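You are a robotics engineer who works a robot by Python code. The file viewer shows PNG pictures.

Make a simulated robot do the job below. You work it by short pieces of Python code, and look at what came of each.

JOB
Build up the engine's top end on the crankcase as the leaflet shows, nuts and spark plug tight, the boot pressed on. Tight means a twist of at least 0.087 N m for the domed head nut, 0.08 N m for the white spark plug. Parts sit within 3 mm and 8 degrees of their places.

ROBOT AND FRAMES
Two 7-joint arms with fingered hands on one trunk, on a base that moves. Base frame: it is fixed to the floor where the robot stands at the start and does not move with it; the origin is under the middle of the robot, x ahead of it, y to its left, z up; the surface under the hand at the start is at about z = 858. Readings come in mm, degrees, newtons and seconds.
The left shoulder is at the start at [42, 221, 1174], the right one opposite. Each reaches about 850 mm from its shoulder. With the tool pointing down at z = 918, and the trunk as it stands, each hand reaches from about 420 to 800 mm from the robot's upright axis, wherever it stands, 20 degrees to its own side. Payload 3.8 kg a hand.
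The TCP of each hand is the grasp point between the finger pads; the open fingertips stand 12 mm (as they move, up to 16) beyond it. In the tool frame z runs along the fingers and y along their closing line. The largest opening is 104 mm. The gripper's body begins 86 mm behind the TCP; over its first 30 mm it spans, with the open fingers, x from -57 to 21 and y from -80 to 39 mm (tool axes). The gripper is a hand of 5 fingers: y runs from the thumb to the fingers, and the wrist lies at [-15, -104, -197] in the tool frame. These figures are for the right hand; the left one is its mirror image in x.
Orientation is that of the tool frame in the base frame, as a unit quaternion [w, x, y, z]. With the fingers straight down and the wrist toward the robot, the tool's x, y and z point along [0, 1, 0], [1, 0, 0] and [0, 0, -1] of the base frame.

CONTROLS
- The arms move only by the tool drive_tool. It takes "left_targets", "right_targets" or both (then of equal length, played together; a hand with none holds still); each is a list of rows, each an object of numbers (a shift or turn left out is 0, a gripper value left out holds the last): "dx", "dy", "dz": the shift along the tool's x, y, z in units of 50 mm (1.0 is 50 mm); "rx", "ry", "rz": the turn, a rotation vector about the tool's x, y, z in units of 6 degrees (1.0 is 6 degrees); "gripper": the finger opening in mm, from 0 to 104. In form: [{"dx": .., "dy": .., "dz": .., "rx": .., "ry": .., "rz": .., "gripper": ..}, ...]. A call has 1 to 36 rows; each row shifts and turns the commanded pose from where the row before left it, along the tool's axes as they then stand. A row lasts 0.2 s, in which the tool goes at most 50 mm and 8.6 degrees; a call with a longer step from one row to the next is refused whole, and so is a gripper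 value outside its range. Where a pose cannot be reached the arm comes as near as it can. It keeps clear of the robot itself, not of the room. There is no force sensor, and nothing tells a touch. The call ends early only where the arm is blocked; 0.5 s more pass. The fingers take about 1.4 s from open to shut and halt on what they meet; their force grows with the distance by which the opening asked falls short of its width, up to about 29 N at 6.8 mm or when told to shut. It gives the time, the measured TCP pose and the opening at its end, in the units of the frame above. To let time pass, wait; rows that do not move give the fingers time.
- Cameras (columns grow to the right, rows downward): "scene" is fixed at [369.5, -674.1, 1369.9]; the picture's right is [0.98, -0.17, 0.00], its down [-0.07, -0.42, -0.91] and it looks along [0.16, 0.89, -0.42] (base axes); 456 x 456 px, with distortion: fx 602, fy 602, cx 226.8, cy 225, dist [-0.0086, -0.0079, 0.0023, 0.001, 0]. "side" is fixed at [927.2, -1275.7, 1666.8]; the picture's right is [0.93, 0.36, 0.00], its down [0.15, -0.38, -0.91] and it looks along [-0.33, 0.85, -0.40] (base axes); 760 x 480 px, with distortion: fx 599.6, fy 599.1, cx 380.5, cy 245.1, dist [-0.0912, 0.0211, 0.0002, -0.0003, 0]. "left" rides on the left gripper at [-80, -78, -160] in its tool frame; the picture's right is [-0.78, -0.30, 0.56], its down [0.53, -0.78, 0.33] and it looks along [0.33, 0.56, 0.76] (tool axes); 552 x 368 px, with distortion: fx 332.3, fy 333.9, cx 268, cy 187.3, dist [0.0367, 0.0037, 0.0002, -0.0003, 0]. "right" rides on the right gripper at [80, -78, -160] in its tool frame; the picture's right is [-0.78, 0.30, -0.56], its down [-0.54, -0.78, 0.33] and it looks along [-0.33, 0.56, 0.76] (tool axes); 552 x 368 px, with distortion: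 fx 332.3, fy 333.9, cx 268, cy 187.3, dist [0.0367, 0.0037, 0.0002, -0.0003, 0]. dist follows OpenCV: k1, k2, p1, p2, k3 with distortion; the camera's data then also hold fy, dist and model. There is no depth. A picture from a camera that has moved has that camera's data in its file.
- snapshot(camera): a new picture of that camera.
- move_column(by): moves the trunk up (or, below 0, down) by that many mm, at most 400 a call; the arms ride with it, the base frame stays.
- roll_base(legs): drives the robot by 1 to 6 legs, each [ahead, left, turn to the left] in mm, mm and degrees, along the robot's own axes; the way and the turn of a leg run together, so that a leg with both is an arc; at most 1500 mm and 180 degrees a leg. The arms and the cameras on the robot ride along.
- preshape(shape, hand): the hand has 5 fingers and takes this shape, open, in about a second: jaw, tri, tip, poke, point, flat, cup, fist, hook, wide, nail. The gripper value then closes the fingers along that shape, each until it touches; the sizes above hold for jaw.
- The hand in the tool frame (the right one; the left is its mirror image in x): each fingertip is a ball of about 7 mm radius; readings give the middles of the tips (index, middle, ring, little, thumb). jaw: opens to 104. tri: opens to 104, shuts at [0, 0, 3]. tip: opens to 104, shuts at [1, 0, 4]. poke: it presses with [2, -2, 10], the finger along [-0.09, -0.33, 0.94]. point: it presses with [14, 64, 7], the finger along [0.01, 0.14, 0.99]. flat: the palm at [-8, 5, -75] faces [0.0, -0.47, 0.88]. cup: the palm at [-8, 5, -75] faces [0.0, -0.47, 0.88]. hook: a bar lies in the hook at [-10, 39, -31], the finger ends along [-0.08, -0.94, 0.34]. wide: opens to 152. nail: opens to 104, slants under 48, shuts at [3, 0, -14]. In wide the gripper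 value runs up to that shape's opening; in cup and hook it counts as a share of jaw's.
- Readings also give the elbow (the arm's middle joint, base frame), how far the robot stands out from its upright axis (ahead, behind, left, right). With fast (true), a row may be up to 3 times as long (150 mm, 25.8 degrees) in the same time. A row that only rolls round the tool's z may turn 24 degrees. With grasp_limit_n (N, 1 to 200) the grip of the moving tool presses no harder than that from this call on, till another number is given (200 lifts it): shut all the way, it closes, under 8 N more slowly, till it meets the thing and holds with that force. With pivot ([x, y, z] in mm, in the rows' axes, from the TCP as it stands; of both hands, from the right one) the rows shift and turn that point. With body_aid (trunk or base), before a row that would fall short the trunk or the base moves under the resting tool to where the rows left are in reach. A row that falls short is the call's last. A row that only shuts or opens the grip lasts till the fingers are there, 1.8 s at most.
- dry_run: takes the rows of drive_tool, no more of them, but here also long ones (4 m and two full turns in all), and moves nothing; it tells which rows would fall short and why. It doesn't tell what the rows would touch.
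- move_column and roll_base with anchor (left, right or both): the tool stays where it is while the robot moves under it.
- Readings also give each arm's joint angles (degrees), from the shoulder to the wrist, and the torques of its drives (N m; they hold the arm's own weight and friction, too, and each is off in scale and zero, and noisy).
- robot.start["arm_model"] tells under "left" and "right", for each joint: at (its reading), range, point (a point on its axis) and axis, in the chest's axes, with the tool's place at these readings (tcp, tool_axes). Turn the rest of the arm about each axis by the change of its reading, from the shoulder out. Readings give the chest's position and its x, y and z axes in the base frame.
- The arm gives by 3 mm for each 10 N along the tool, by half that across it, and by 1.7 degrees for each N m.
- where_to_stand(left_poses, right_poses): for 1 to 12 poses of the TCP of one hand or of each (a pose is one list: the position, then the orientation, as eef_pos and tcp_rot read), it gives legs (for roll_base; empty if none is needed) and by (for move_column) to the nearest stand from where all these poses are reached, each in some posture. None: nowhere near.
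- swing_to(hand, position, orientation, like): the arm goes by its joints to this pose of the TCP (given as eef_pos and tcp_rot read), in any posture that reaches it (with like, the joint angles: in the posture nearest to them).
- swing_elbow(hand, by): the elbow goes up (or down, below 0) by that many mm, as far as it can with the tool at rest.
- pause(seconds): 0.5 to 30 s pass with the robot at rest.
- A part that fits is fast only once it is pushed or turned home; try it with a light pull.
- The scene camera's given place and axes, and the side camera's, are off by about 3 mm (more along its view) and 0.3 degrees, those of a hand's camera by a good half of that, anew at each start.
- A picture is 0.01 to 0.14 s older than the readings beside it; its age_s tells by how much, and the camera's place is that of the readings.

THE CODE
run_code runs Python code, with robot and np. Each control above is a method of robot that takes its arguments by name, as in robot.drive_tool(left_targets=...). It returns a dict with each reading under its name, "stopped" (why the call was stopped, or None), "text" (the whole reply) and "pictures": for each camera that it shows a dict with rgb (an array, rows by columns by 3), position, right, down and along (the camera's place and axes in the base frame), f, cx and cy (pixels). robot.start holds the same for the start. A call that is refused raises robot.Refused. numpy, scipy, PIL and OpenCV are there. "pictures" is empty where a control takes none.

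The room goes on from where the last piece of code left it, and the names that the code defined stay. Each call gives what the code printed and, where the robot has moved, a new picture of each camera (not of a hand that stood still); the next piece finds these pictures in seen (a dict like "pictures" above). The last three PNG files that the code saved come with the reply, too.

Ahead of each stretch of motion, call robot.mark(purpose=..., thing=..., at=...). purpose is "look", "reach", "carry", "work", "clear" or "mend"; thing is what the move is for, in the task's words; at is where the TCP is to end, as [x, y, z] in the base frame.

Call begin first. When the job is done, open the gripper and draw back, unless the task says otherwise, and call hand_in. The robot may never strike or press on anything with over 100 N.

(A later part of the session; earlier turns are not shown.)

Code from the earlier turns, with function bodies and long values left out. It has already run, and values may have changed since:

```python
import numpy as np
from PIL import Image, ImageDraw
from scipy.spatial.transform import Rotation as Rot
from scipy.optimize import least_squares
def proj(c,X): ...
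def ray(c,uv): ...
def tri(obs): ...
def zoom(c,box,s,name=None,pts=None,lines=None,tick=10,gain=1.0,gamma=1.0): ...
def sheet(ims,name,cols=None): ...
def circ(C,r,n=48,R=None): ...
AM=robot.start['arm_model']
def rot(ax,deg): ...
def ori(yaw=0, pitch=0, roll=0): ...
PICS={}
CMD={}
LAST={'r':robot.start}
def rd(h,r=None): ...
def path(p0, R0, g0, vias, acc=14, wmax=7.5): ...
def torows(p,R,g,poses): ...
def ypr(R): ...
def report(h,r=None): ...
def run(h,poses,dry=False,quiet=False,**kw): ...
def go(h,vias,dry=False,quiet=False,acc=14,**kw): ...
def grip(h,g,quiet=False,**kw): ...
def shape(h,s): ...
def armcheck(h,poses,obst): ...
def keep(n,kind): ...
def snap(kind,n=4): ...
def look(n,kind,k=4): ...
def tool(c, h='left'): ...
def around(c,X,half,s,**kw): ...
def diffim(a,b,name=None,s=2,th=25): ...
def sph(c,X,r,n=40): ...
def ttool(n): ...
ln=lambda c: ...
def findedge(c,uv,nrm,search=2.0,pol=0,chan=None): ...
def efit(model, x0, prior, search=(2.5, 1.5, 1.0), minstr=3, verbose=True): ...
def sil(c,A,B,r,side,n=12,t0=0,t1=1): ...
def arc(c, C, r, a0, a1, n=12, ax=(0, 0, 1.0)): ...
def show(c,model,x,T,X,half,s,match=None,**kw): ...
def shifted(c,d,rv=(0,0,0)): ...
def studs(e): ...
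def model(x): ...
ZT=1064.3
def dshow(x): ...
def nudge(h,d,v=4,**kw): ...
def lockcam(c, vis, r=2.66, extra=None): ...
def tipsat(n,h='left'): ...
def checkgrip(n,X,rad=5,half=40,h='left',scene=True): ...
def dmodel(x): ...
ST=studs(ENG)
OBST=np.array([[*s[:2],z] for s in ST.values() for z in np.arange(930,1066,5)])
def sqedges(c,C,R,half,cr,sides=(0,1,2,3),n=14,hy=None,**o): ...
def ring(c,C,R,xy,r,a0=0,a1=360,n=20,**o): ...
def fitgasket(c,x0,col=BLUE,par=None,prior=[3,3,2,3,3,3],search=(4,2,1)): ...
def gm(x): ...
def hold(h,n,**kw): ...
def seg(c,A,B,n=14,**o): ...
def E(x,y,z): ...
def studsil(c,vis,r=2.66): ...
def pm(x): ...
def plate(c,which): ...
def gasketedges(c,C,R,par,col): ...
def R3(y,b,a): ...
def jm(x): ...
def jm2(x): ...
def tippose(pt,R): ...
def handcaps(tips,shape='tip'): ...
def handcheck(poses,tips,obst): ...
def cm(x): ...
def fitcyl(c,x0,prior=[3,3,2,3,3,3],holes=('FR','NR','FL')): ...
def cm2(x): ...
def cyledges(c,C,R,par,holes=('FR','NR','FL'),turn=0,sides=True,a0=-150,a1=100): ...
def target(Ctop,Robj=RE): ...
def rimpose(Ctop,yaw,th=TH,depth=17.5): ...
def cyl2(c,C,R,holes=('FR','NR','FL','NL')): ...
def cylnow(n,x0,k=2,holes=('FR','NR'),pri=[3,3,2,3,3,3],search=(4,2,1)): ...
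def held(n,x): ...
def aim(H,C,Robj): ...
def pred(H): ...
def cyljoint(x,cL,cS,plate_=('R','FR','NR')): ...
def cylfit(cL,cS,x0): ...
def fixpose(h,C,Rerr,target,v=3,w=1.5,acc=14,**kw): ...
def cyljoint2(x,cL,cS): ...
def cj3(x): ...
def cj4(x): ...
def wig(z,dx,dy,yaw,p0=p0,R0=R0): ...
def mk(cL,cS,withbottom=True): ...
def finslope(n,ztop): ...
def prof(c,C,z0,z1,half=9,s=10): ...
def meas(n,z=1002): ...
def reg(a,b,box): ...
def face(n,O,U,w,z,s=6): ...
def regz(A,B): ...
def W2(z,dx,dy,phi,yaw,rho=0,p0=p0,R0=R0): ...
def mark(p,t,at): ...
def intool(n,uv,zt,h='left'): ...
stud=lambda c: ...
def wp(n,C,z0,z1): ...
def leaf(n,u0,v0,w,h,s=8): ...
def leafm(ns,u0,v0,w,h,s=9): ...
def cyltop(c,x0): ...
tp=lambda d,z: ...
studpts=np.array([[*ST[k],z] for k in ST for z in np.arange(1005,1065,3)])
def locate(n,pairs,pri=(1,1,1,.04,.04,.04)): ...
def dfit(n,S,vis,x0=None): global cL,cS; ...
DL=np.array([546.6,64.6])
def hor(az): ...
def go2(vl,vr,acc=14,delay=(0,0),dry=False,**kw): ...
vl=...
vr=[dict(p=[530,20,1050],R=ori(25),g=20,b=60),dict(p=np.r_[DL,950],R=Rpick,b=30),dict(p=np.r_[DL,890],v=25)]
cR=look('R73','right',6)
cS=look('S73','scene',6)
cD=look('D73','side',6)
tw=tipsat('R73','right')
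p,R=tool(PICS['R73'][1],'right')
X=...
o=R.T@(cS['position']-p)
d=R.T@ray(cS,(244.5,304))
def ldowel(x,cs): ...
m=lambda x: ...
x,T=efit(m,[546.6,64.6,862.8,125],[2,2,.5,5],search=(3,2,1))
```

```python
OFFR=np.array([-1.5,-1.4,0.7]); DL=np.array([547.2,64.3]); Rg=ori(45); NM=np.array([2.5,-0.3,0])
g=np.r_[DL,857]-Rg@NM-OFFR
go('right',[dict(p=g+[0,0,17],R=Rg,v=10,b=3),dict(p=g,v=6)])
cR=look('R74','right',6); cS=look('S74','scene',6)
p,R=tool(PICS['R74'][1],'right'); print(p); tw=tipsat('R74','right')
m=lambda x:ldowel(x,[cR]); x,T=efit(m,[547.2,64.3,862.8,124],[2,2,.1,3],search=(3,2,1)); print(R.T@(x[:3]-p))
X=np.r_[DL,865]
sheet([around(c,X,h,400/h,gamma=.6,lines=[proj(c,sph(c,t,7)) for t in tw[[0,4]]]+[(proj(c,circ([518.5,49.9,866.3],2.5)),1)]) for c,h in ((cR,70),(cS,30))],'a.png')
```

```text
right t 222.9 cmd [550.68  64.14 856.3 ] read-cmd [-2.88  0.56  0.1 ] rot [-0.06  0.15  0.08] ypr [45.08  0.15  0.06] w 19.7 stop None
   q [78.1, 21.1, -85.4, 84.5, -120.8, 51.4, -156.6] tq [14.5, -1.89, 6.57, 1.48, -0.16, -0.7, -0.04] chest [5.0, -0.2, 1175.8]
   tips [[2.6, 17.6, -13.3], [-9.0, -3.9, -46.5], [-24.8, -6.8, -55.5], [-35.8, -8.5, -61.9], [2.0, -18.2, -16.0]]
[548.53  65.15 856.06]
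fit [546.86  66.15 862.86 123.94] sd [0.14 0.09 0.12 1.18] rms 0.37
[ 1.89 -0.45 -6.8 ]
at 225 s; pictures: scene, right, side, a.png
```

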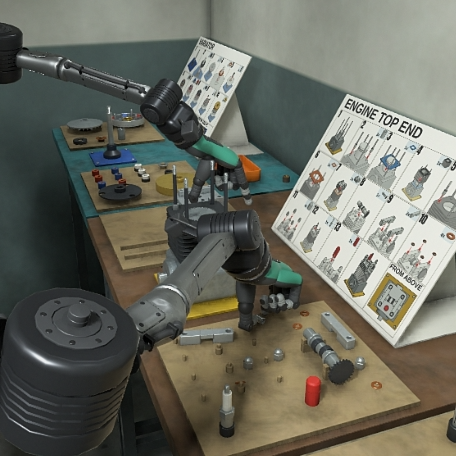

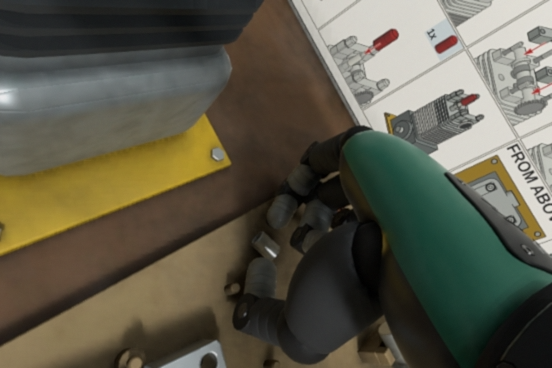

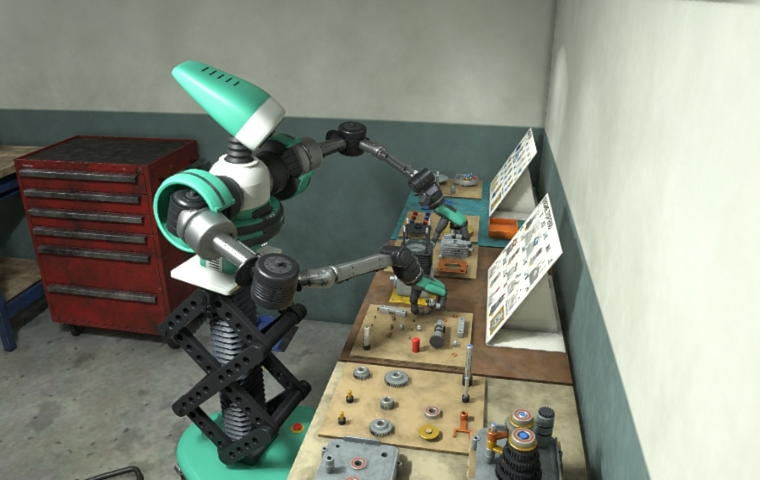

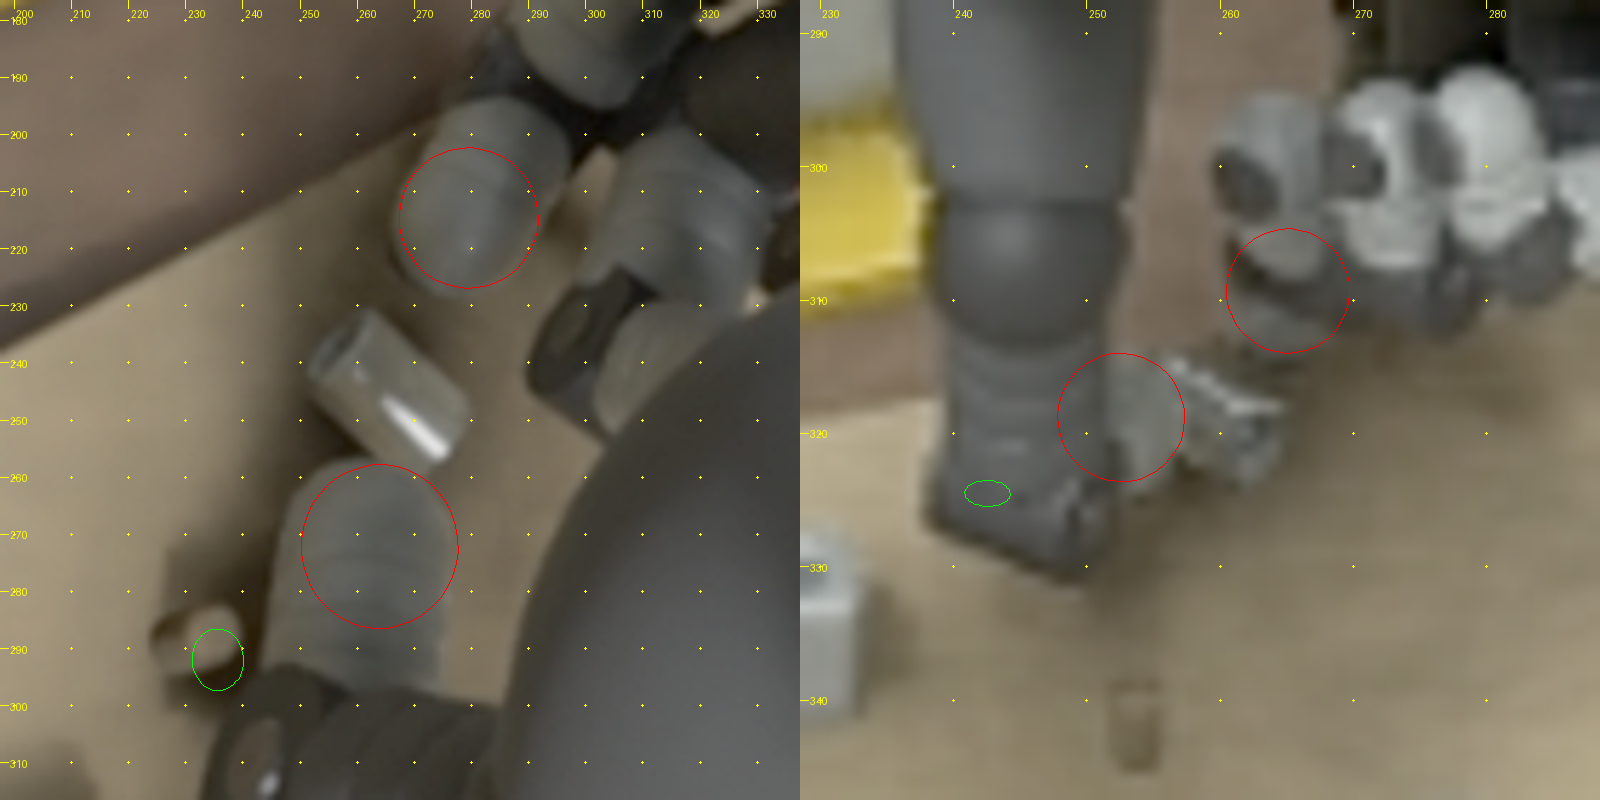

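```python
nudge('right',[0,0,-4],v=2)
cR=look('R75','right',6); cS=look('S75','scene',6)
p,R=tool(PICS['R75'][1],'right'); print(p); tw=tipsat('R75','right')
m=lambda x:ldowel(x,[cR]); x,T=efit(m,x,[2,2,.1,3],search=(3,2,1)); print(R.T@(x[:3]-p))
sheet([around(c,X,h,400/h,gamma=.6,lines=[proj(c,sph(c,t,7)) for t in tw[[0,4]]]) for c,h in ((cR,70),(cS,30))],'a.png')
```

```text
right t 227.6 cmd [550.68  64.14 852.3 ] read-cmd [-2.88  1.56 -0.1 ] rot [-0.06  0.15  0.08] ypr [45.08  0.15  0.06] w 19.7 stop None
   q [77.8, 20.8, -85.6, 83.9, -121.0, 50.9, -156.7] tq [13.86, -1.71, 6.08, 1.3, -0.22, -0.75, -0.13] chest [5.1, -0.1, 1175.8]
   tips [[2.6, 17.6, -13.3], [-9.0, -3.9, -46.5], [-24.8, -6.8, -55.5], [-35.8, -8.5, -61.9], [2.0, -18.2, -16.0]]
[548.54  67.25 852.59]
fit [546.73  67.32 862.94 122.83] sd [0.15 0.07 0.15 0.91] rms 0.41
[  1.34  -1.19 -10.36]
at 230 s; pictures: scene, right, side, a.png
```

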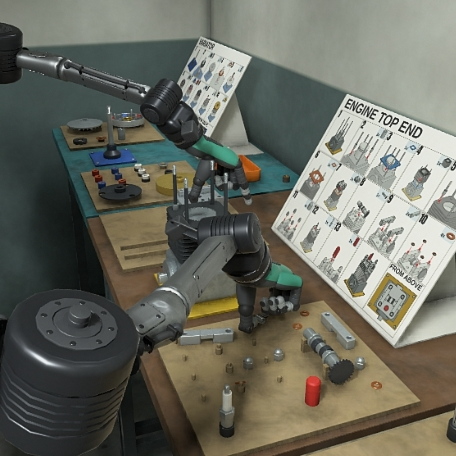

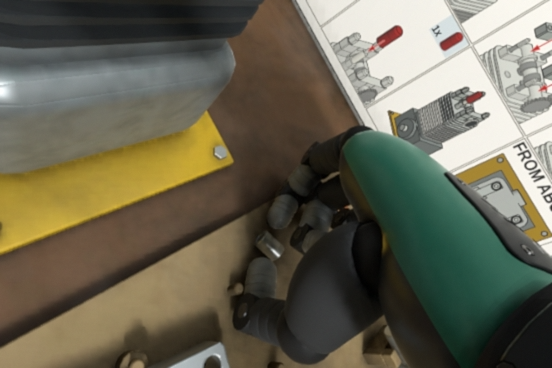

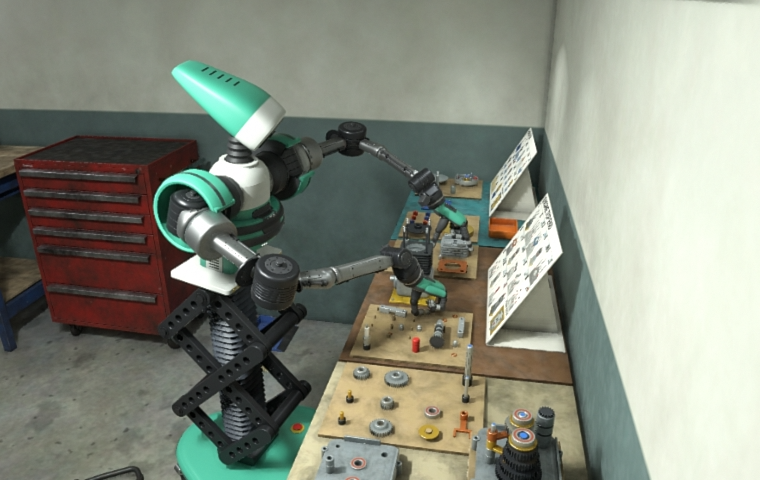

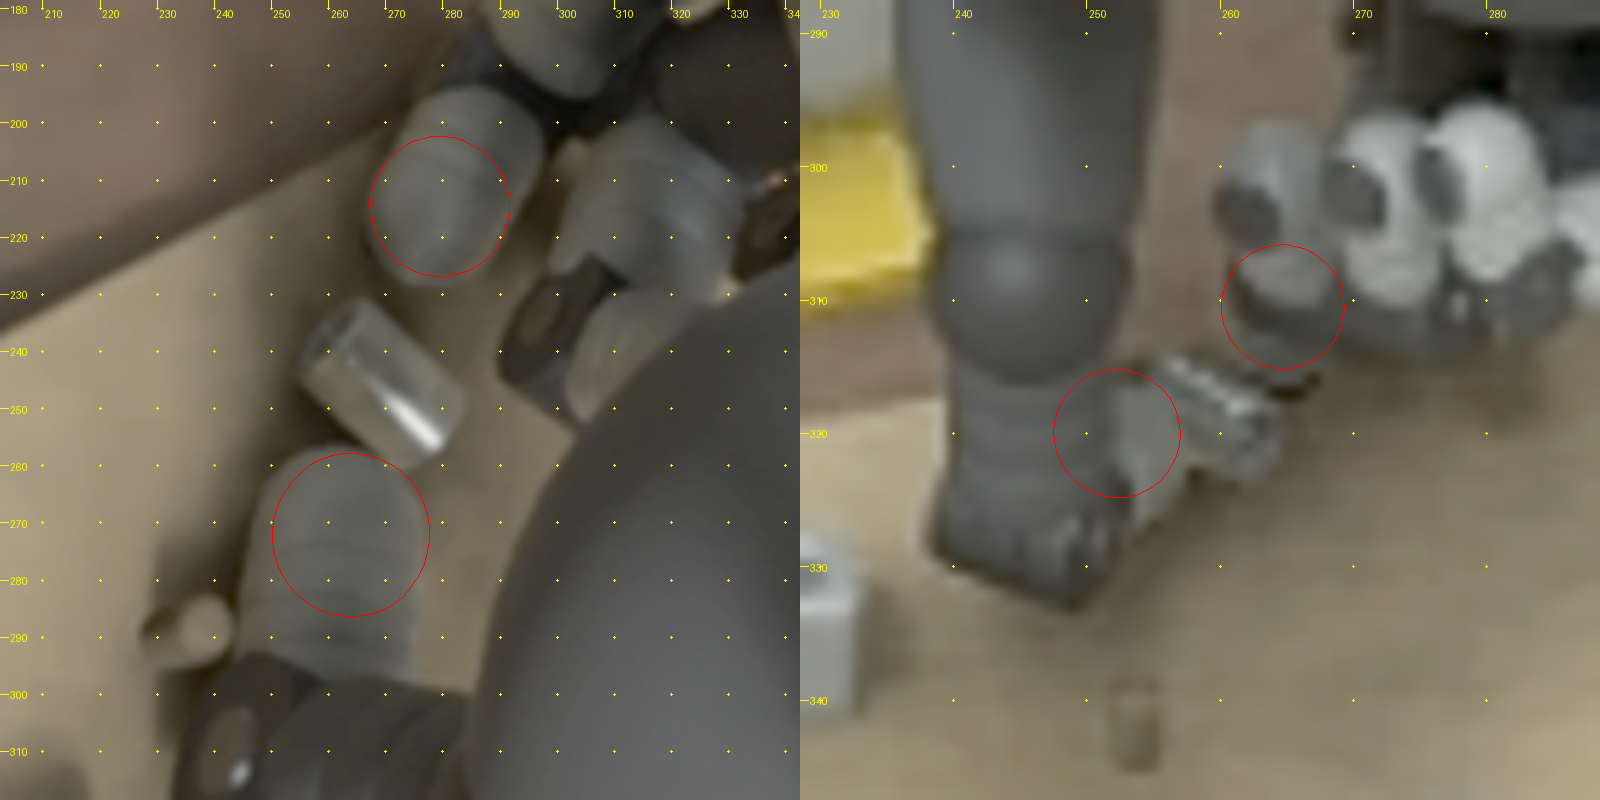

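```python
nudge('right',Rg@[-0.5,-0.5,0]+[0,0,-1.5],v=2)
grip('right',0,grasp_limit_n=5)
cR=look('R76','right',6); cS=look('S76','scene',6)
p,R=tool(PICS['R76'][1],'right'); print(p); tw=tipsat('R76','right')
sheet([around(c,X,h,400/h,gamma=.6) for c,h in ((cR,50),(cS,30))],'a.png')
```

```text
right t 232.1 cmd [550.68  63.44 850.8 ] read-cmd [-2.18  1.86 -0.6 ] rot [0.04 0.11 0.08] ypr [45.08  0.04  0.11] w 20.0 stop None
   q [77.7, 20.8, -85.6, 83.8, -121.1, 50.7, -156.7] tq [12.93, -1.17, 5.19, 1.25, -0.06, -0.45, -0.18] chest [4.8, -0.2, 1175.8]
   tips [[3.1, 17.3, -13.7], [-9.0, -3.9, -46.5], [-24.8, -6.8, -55.5], [-35.8, -8.5, -61.9], [2.0, -18.2, -16.0]]
right t 233.0 cmd [550.68  63.44 850.8 ] read-cmd [-0.98  1.26 -0.3 ] rot [0.26 0.02 0.08] ypr [45.08 -0.17  0.19] w 10.9 stop None
   q [77.7, 20.9, -85.6, 83.8, -121.1, 50.7, -156.8] tq [12.64, -1.36, 4.67, 1.24, 0.02, -0.23, -0.15] chest [4.9, -0.2, 1175.8]
   tips [[4.4, 10.9, -14.0], [-9.0, -3.9, -46.5], [-24.8, -6.8, -55.5], [-35.8, -8.5, -61.9], [1.9, -13.3, -14.8]]
[549.34  66.07 851.56]
at 235 s; pictures: scene, right, side, a.png
```

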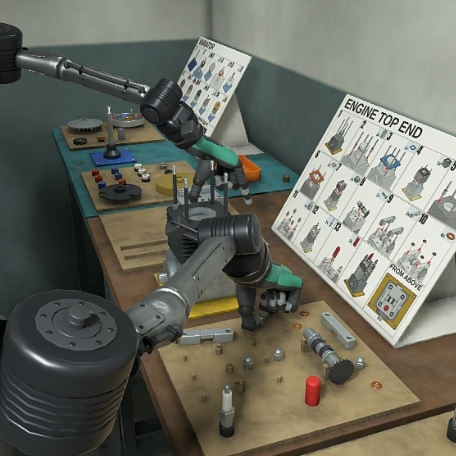

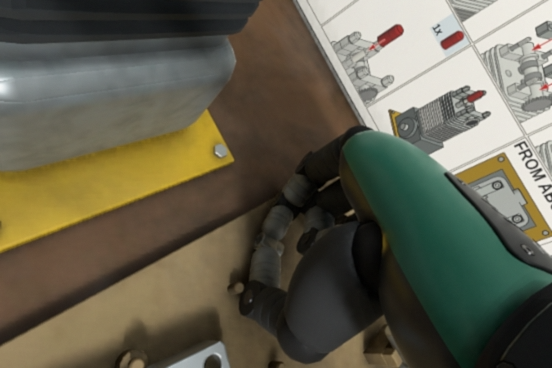

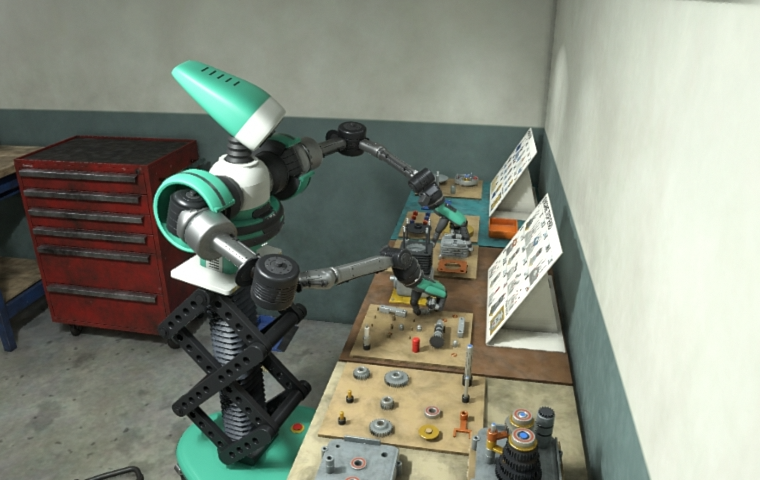

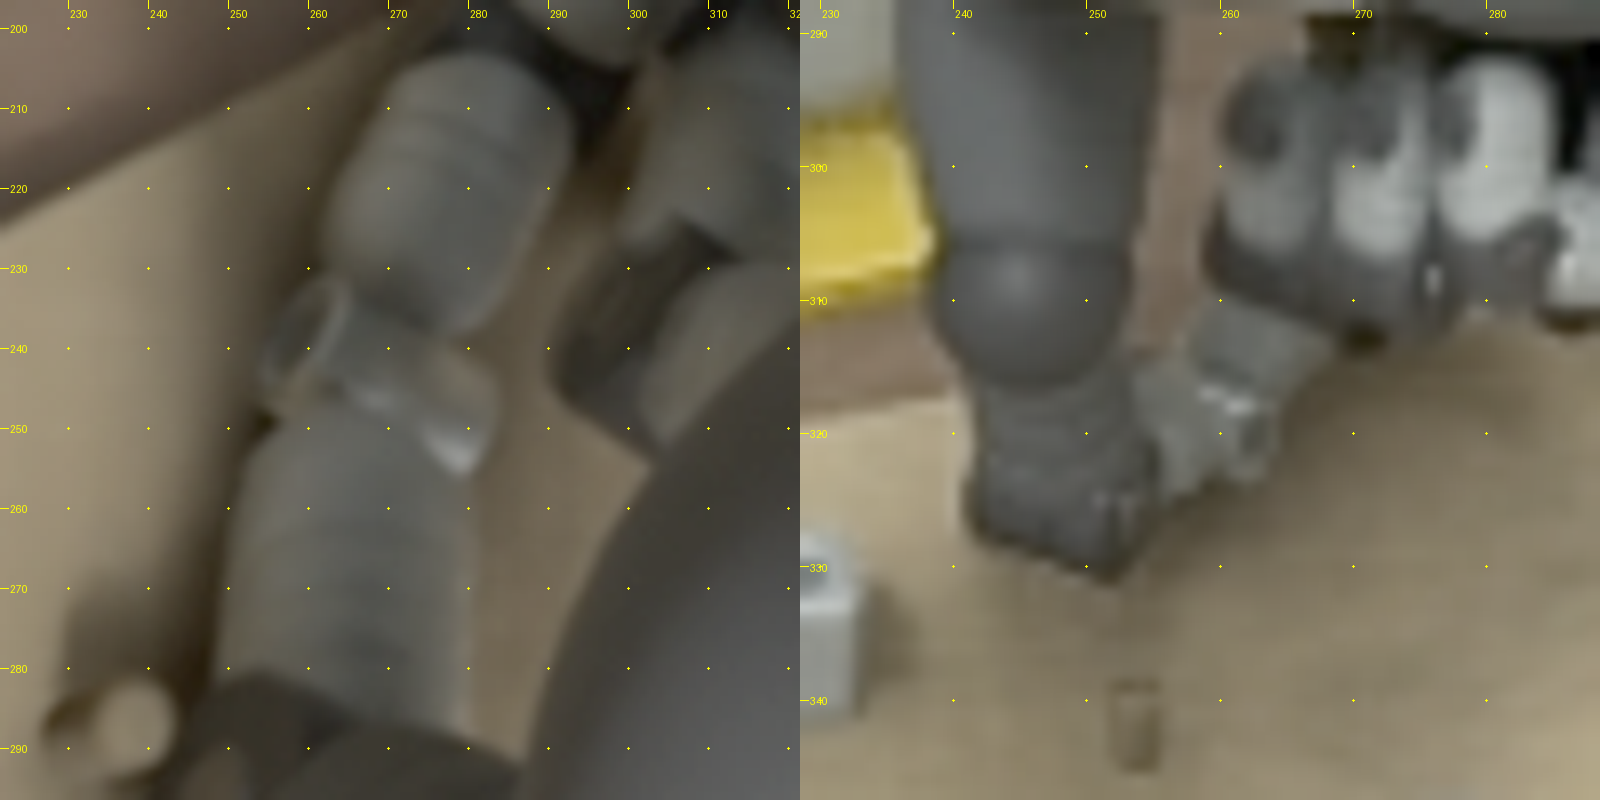

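```python
mark('mend','dowel',[*ST['FR'],1010])
go('right',[dict(p=CMD['right'][0]+[0,0,24],v=8)])
cR=look('R77','right',8); cS=look('S77','scene',8)
p,R=tool(PICS['R77'][1],'right'); print(p)
def hdow(x,c,p,R):
    a=R@np.array([1,np.tan(np.radians(x[3])),np.tan(np.radians(x[4]))]); a/=np.linalg.norm(a); C=p+R@x[:3]; A=C-a*6.95; B=C+a*6.95
    return a,A,B
def mh(x):
    a,A,B=hdow(x,cR,p,R)
    return [(cR,arc(cR,B,4.8,0,360,30,a)),(cR,arc(cR,A,4.8,-70,70,10,a)),(cR,sil(cR,A,B,4.8,1,4,.05,.25)),(cR,sil(cR,A,B,4.8,-1,4,.05,.25)),(cS,arc(cS,A,4.8,-180,0,10,a))]
x0=[2.2,-1,-11.8,5,0]
x,T=efit(mh,x0,[2,2,1,8,8],search=(3,2,1))
sheet([show(c,mh,x,T,p+R@x[:3],h,400/h,gamma=.6) for c,h in ((cR,36),(cS,20))],'a.png')
```

```text
right t 236.2 cmd [550.68  63.44 874.8 ] read-cmd [-1.48  0.86 -1.2 ] rot [0.15 0.06 0.08] ypr [45.08 -0.06  0.15] w 5.2 stop None
   q [79.7, 21.6, -84.6, 85.5, -119.4, 53.0, -156.7] tq [14.5, -1.77, 6.37, 1.39, -0.12, -0.67, -0.09] chest [5.0, -0.1, 1175.8]
   tips [[3.7, 7.9, -13.0], [-8.3, -3.2, -56.7], [-25.3, -4.8, -64.4], [-37.1, -6.1, -68.9], [3.2, -12.2, -16.8]]
[549.62  65.12 873.45]
fit [  2.03  -0.81 -10.59   0.78  12.05] sd [0.17 0.25 0.33 1.32 0.97] rms 0.21
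at 239 s; pictures: scene, right, side, a.png
```

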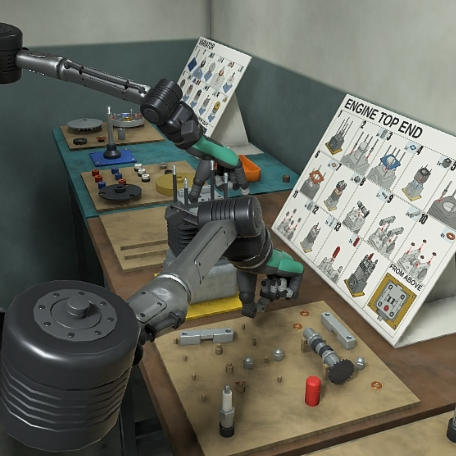

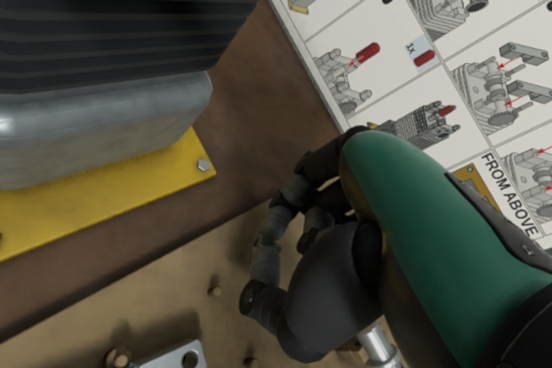

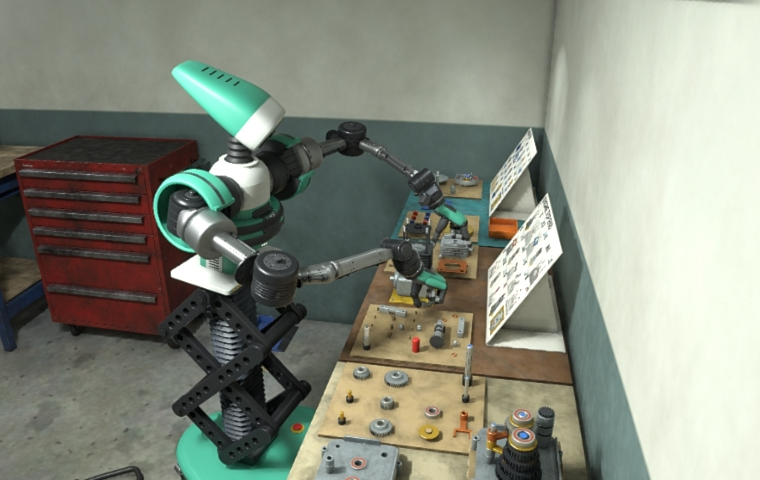

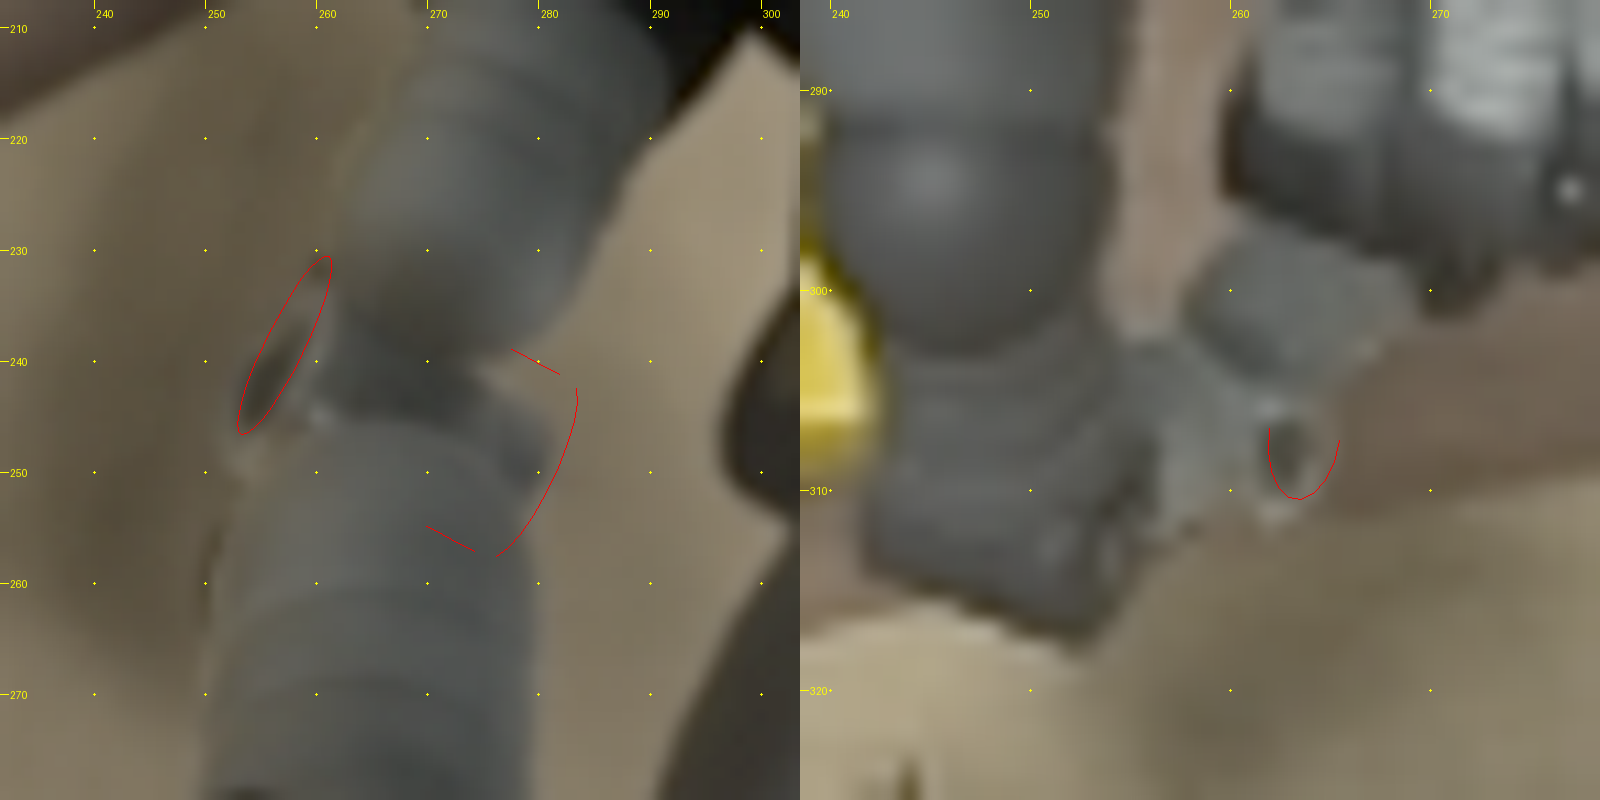

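```python
cR=look('R77','right',12); cS=look('S77','scene',12); p,R=tool(PICS['R77'][1],'right')
def rs(x):
    a,A,B=hdow(x,cR,p,R); cS2=shifted(cS,x[5:8])
    d=lambda c,P,uv:np.linalg.norm(proj(c,P)-uv,axis=1).min()
    return np.r_[(proj(cR,B)-[256.8,241.8])/.7,(proj(cS2,A)-[262.7,308.2])/.3,d(cR,arc(cR,A,4.8,-90,90,200,a),[281.2,247.5])/.5,d(cR,sil(cR,A,B,4.8,1,200),[277,242.3])/.5 if 0 else min(d(cR,sil(cR,A,B,4.8,s,200),[277,242.3]) for s in (1,-1))/.5,x[5:8]/.7,(x[4]-8)/5]
s=least_squares(rs,[3,-2,-9,0,8,0,0,0]); x=s.x; print(x,s.fun)
def mh2(x):
    a,A,B=hdow(x,cR,p,R)
    return [(c,arc(c,Q,r,0,360,30,a)) for c in (cR,cS) for Q in (A,B) for r in (4.8,)]+[(c,sil(c,A,B,4.8,s)) for c in (cR,cS) for s in (1,-1)]
sheet([show(c,mh2,x,T,p+R@x[:3],h,400/h,gamma=.6) for c,h in ((cR,30),(cS,15))]+[around(c,p+R@x[:3],h,400/h,gamma=.6,tick=0) for c,h in ((cR,30),(cS,15))],'a.png',2)
```

```text
[  2.55  -2.85 -10.58  -3.06   3.32   0.24  -0.07  -0.01] [-1.56 -0.36  0.22  0.02  1.1   0.29  0.34 -0.09 -0.01 -0.94]
at 244 s; pictures: a.png
```

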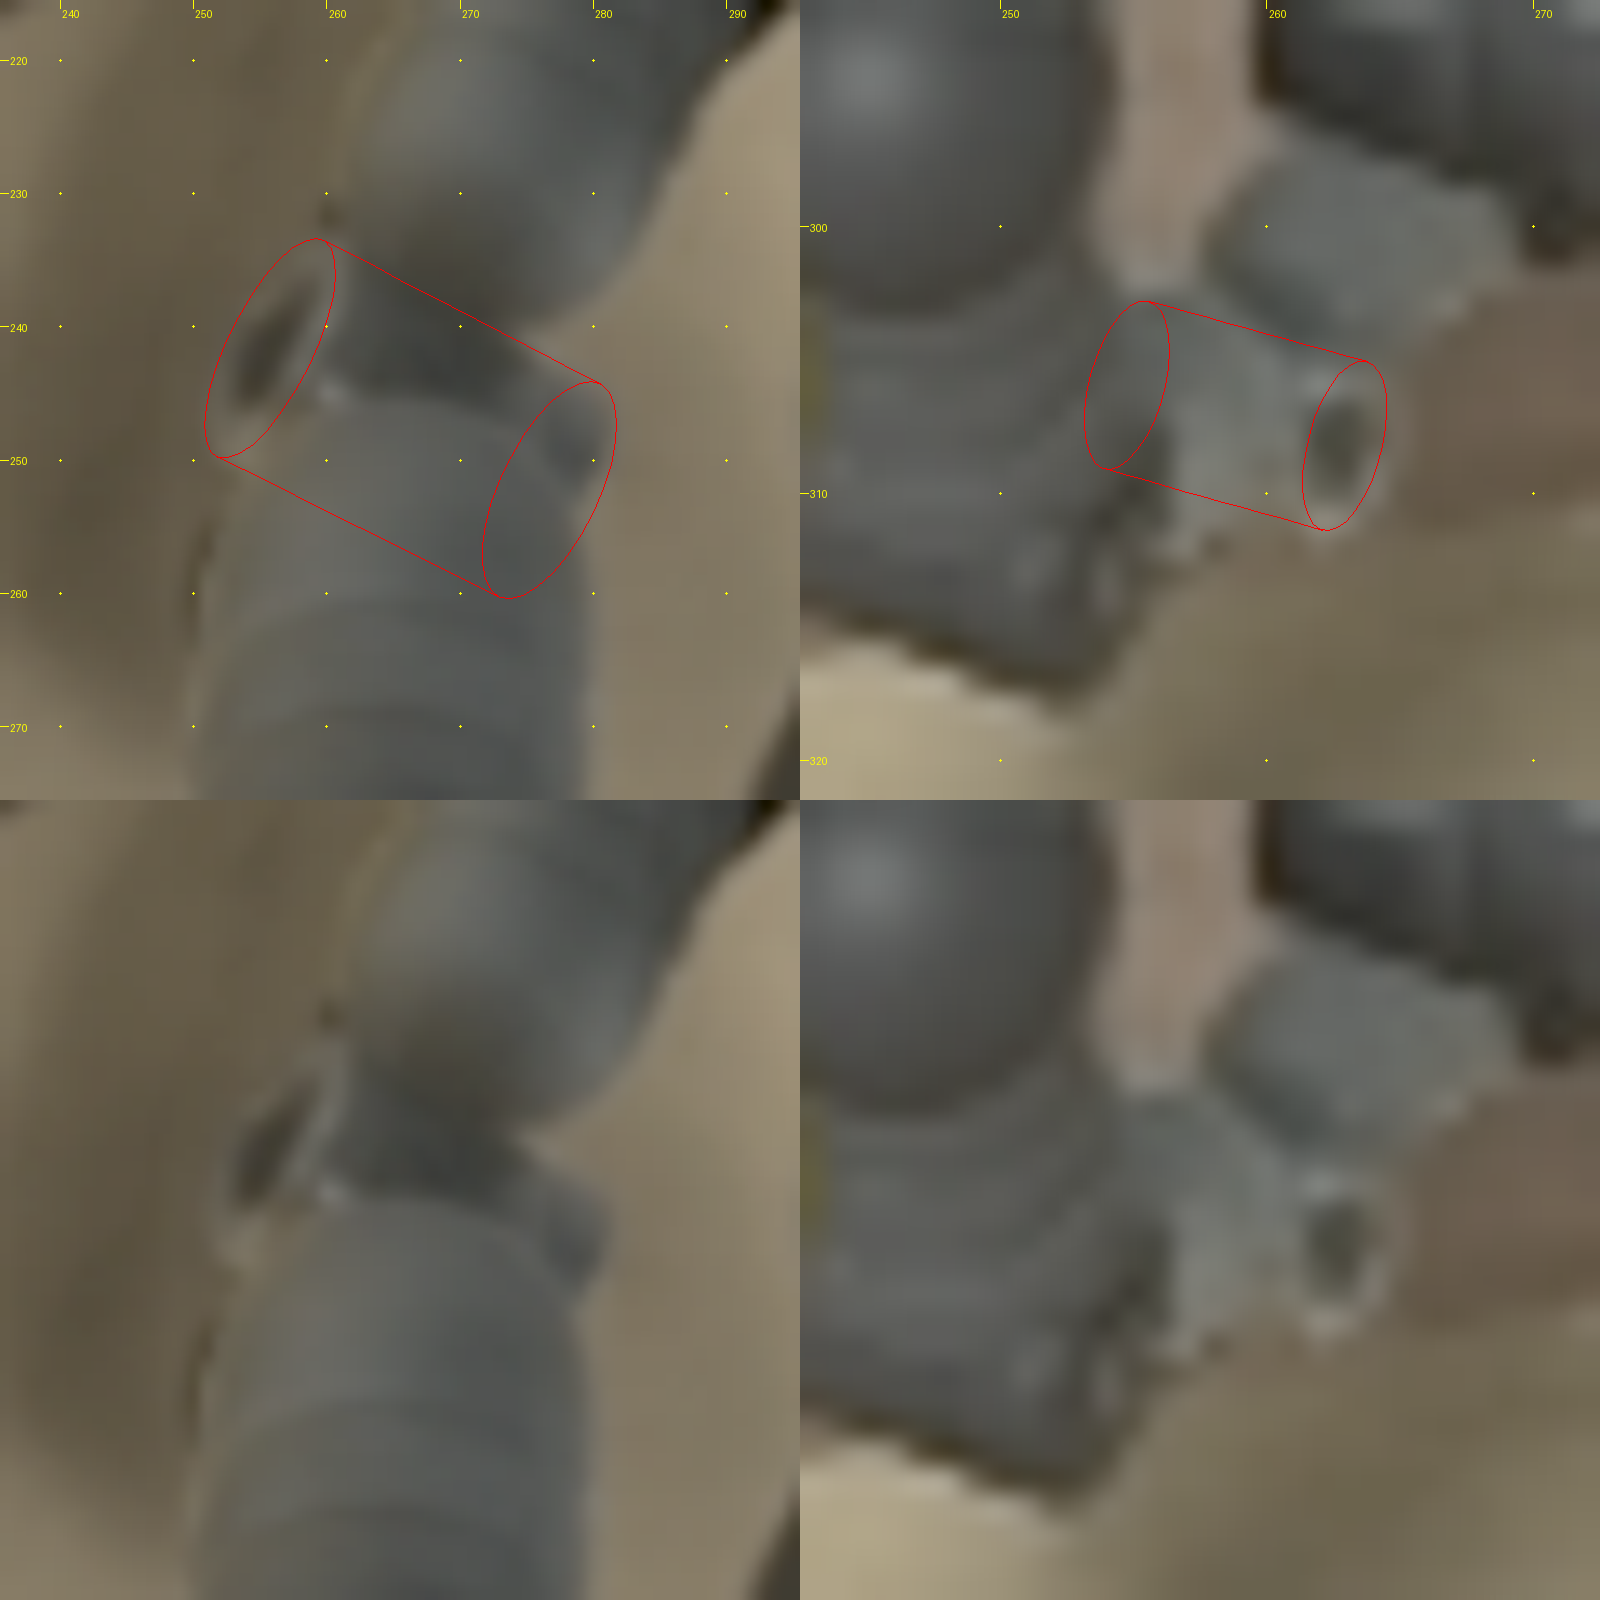

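```python
def align(a,b):
    a=a/np.linalg.norm(a); b=b/np.linalg.norm(b); v=np.cross(a,b); s=np.linalg.norm(v)
    return np.eye(3) if s<1e-9 else rot(v/s,np.degrees(np.arctan2(s,a@b)))
DIN=np.array([2.6,-2.8,-10.4]); DAX=np.array([1,-.05,.09]); DAX/=np.linalg.norm(DAX)
Rf=hor(90); Rf=align(Rf@DAX,np.array([0,0,1.]))@Rf
OFFR=np.array([-1.5,1.2,-0.5])
t=np.r_[ST['FR'],ZT+7+7]-Rf@DIN-OFFR
p0,R0=CMD['right']
Rm=R0@Rot.from_rotvec(.45*Rot.from_matrix(R0.T@Rf).as_rotvec()).as_matrix()
vi=[dict(p=p0+[0,-8,70],v=25,b=30),dict(p=[535,50,1030],R=Rm,v=30,w=6,b=40),dict(p=t+[0,-55,16],R=Rf,v=30,w=6,b=25),dict(p=t+[0,0,8],v=18,b=6),dict(p=t,v=6)]
ps=path(p0,R0,0,vi,10); print(len(ps),AM['right']['range'])
cyl=np.array([E(x,y,z) for x in np.linspace(-45,45,10) for y in (-45,-30) for z in np.linspace(930,991,8)])
armcheck('right',ps,np.r_[OBST,studpts,cyl])
def handcheckR(poses,tips,obst,off):
    t=np.array(tips,float)*[-1,1,1]; C=handcaps(t); C+=[(t[4],np.array([-2,-38,-20.]),9),(np.array([-2,-38,-20.]),np.array([-2,-40,-50.]),11)]; best=(1e9,)
    for j,(p,R,_) in enumerate(poses):
        O=((obst-p-off)@R)*[-1,1,1]
        for i,(a,b,r) in enumerate(C):
            u=np.clip((O-a)@(b-a)/((b-a)@(b-a)),0,1); d=np.linalg.norm(O-a-u[:,None]*(b-a),axis=1); k=d.argmin()
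            if d[k]-r<best[0]: best=(round(d[k]-r,1),j,i,obst[k].round())
    return best
print(handcheckR(ps,LAST['r']['right_fingertips'],np.r_[studpts,cyl],OFFR))
r=robot.dry_run(right_targets=torows(p0,R0,0,ps+[(t-[0,0,70],Rf,0)])); print(r['text'][:400])
```

```text
27 [[-66.0, 170.0], [-23.0, 147.0], [-147.0, 147.0], [2.0, 144.0], [-164.0, 164.0], [-115.0, 115.0], [-172.0, 172.0]]
{'fore': 126, 'wrist': 75, 'cam': 51, 'upper': 395} q [  38.   13.  -46.  104. -147.   22.  -83.] e 0.0
(np.float64(11.3), 26, 19, array([ 511.,  156., 1062.]))
every row is in reach
right fingertips at the last pose, as now bent (base frame): [[522.0, 152.0, 1009.0], [510.0, 110.0, 994.0], [507.0, 104.0, 977.0], [506.0, 100.0, 964.0], [502.0, 150.0, 1009.0]]
at 246 s; pictures: scene, side
```

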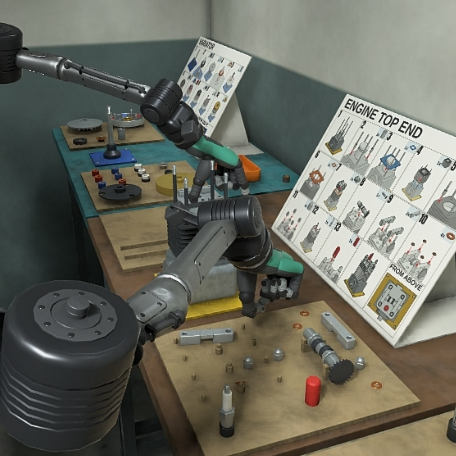

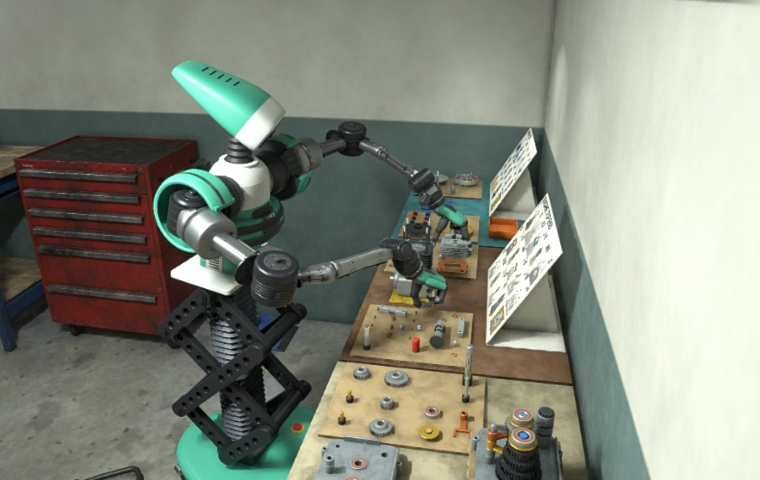

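```python
go('right',vi,acc=10)
cR=look('R78','right',8); cS=look('S78','scene',8); cD=look('D78','side',8); p,R=tool(PICS['R78'][1],'right'); print(p)
x=np.array([*DIN,-3,5.])
def studl(c,S='FR',z0=1040): return [(proj(c,circ(np.r_[ST[S],ZT-1],3)),1)]+[(proj(c,sil(c,[*ST[S],z0],[*ST[S],ZT],3,k)),1) for k in (1,-1)]
def dl(c,x):
    a,A,B=hdow(x,cR,p,R); return [proj(c,arc(c,Q,4.8,0,360,30,a)) for Q in (A,B)]+[proj(c,sil(c,A,B,4.8,s)) for s in (1,-1)]
X=np.r_[ST['FR'],1070]
sheet([around(c,X,h,330/h,gamma=.6,lines=dl(c,x)+studl(c)) for c,h in ((cR,45),(cS,20),(cD,14))],'a.png')
```

```text
right t 254.3 cmd [ 514.78  165.03 1077.01] read-cmd [-0.78  1.47  1.09] rot [-0.04  0.07 -0.05] ypr [ 0.07  2.92 95.11] w 5.1 stop None
   q [37.6, 12.6, -45.0, 104.0, -147.0, 22.9, -84.3] tq [10.04, -5.01, 2.82, 5.44, -0.02, -1.07, -0.13] chest [5.0, -0.2, 1175.8]
   tips [[3.7, 7.9, -13.0], [-8.3, -3.2, -56.7], [-25.3, -4.8, -64.4], [-37.1, -6.1, -68.9], [3.2, -12.2, -16.8]]
[ 514.62  165.43 1076.83]
at 258 s; pictures: scene, right, side, a.png
```

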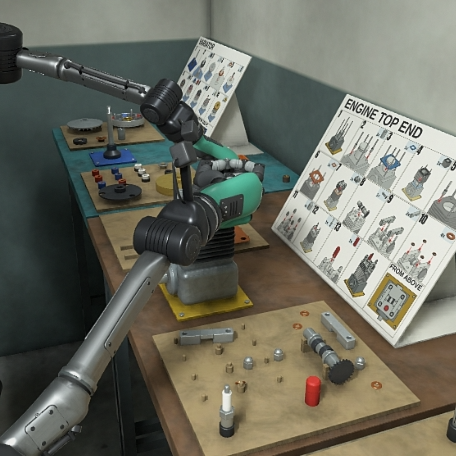

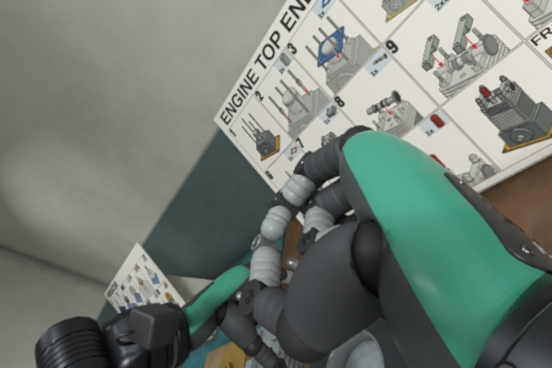

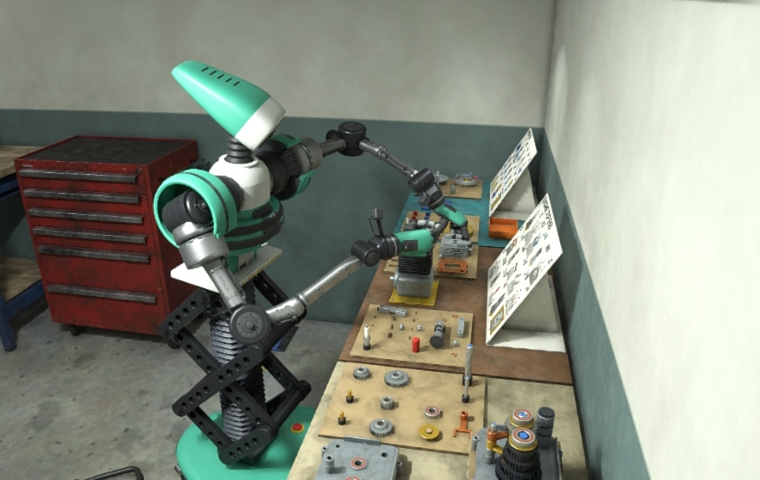

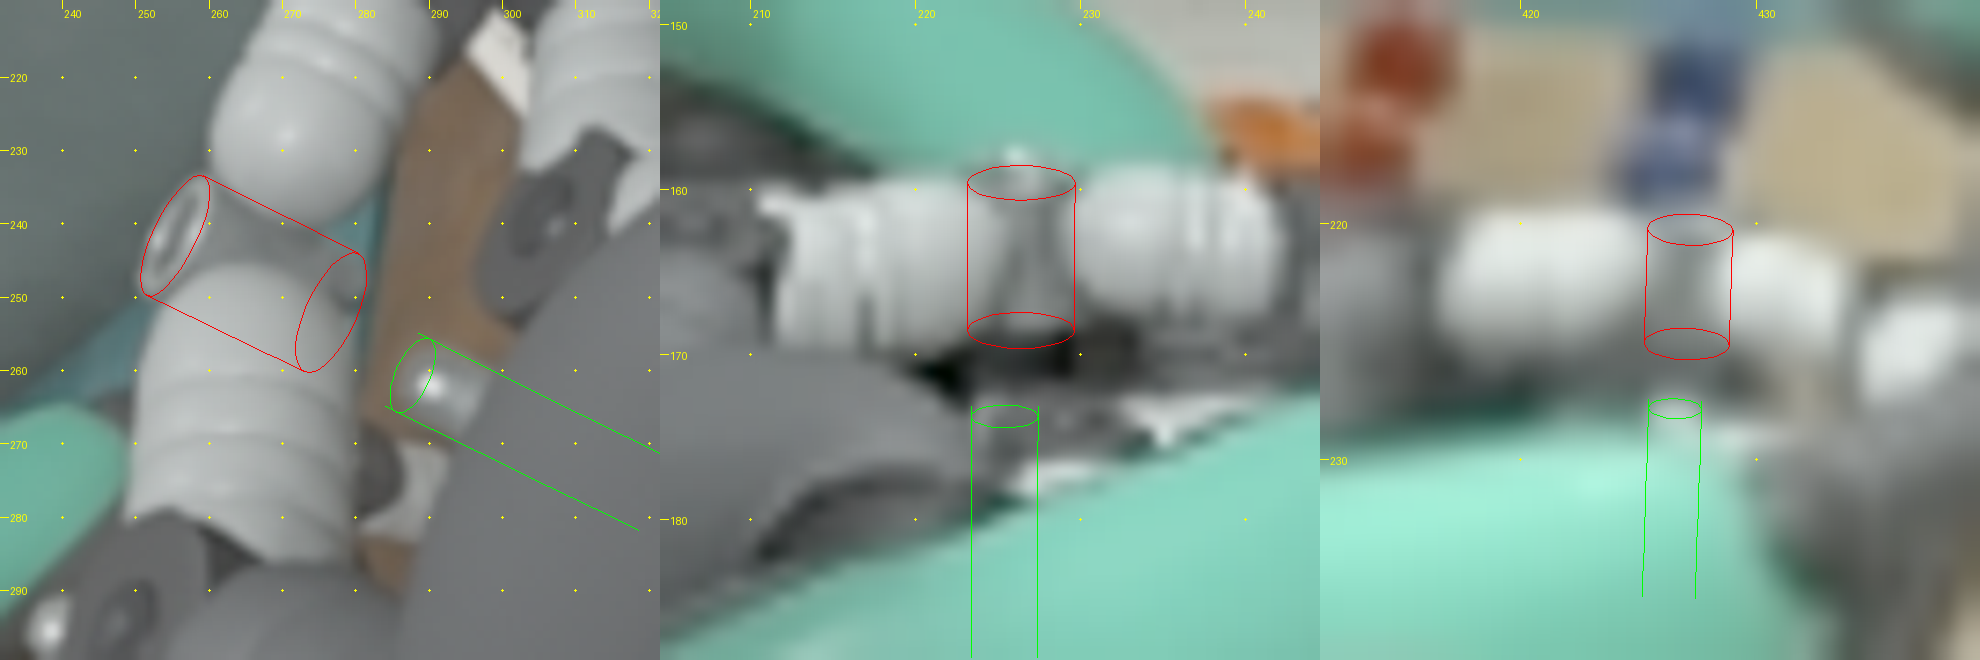

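```python
cR=look('R78','right',16); cS=look('S78','scene',16)
a,A,B=hdow(x,cR,p,R); print(A-np.r_[ST['FR'],ZT],a)
def wv(c,C,z0,z1,half=12,s=28,g=.7):
    a=prof(c,C,z0,z1,half,s); a=(255*(a/255.)**g).astype(np.uint8); im=Image.fromarray(a); d=ImageDraw.Draw(im)
    for u in range(-half+1,half):
        d.line([((half+u)*s,0),((half+u)*s,16 if u%5==0 else 8)],fill=(255,0,0))
        for z in range(int(z0//5+1)*5,int(z1),5): d.ellipse([(half+u)*s-1,(z1-z)*s-1,(half+u)*s+1,(z1-z)*s+1],fill=(255,0,0) if u%5==0 else (255,255,0))
    for z in range(int(z0//5+1)*5,int(z1),5): d.text((2,(z1-z)*s-5),str(z),fill=(255,0,0))
    v=np.r_[C,0]-c['position']*[1,1,0]; v/=np.linalg.norm(v); d.text((40,20),'right=(%.2f,%.2f)'%(v[1],-v[0]),fill=(255,0,0)); return im
sheet([wv(c,ST['FR'],1052,1092) for c in (cR,cS,cD)],'a.png')
```

```text
[ 1.33 -0.79  7.4 ] [-0. -0.  1.]
at 265 s; pictures: none, as the robot has not moved
```

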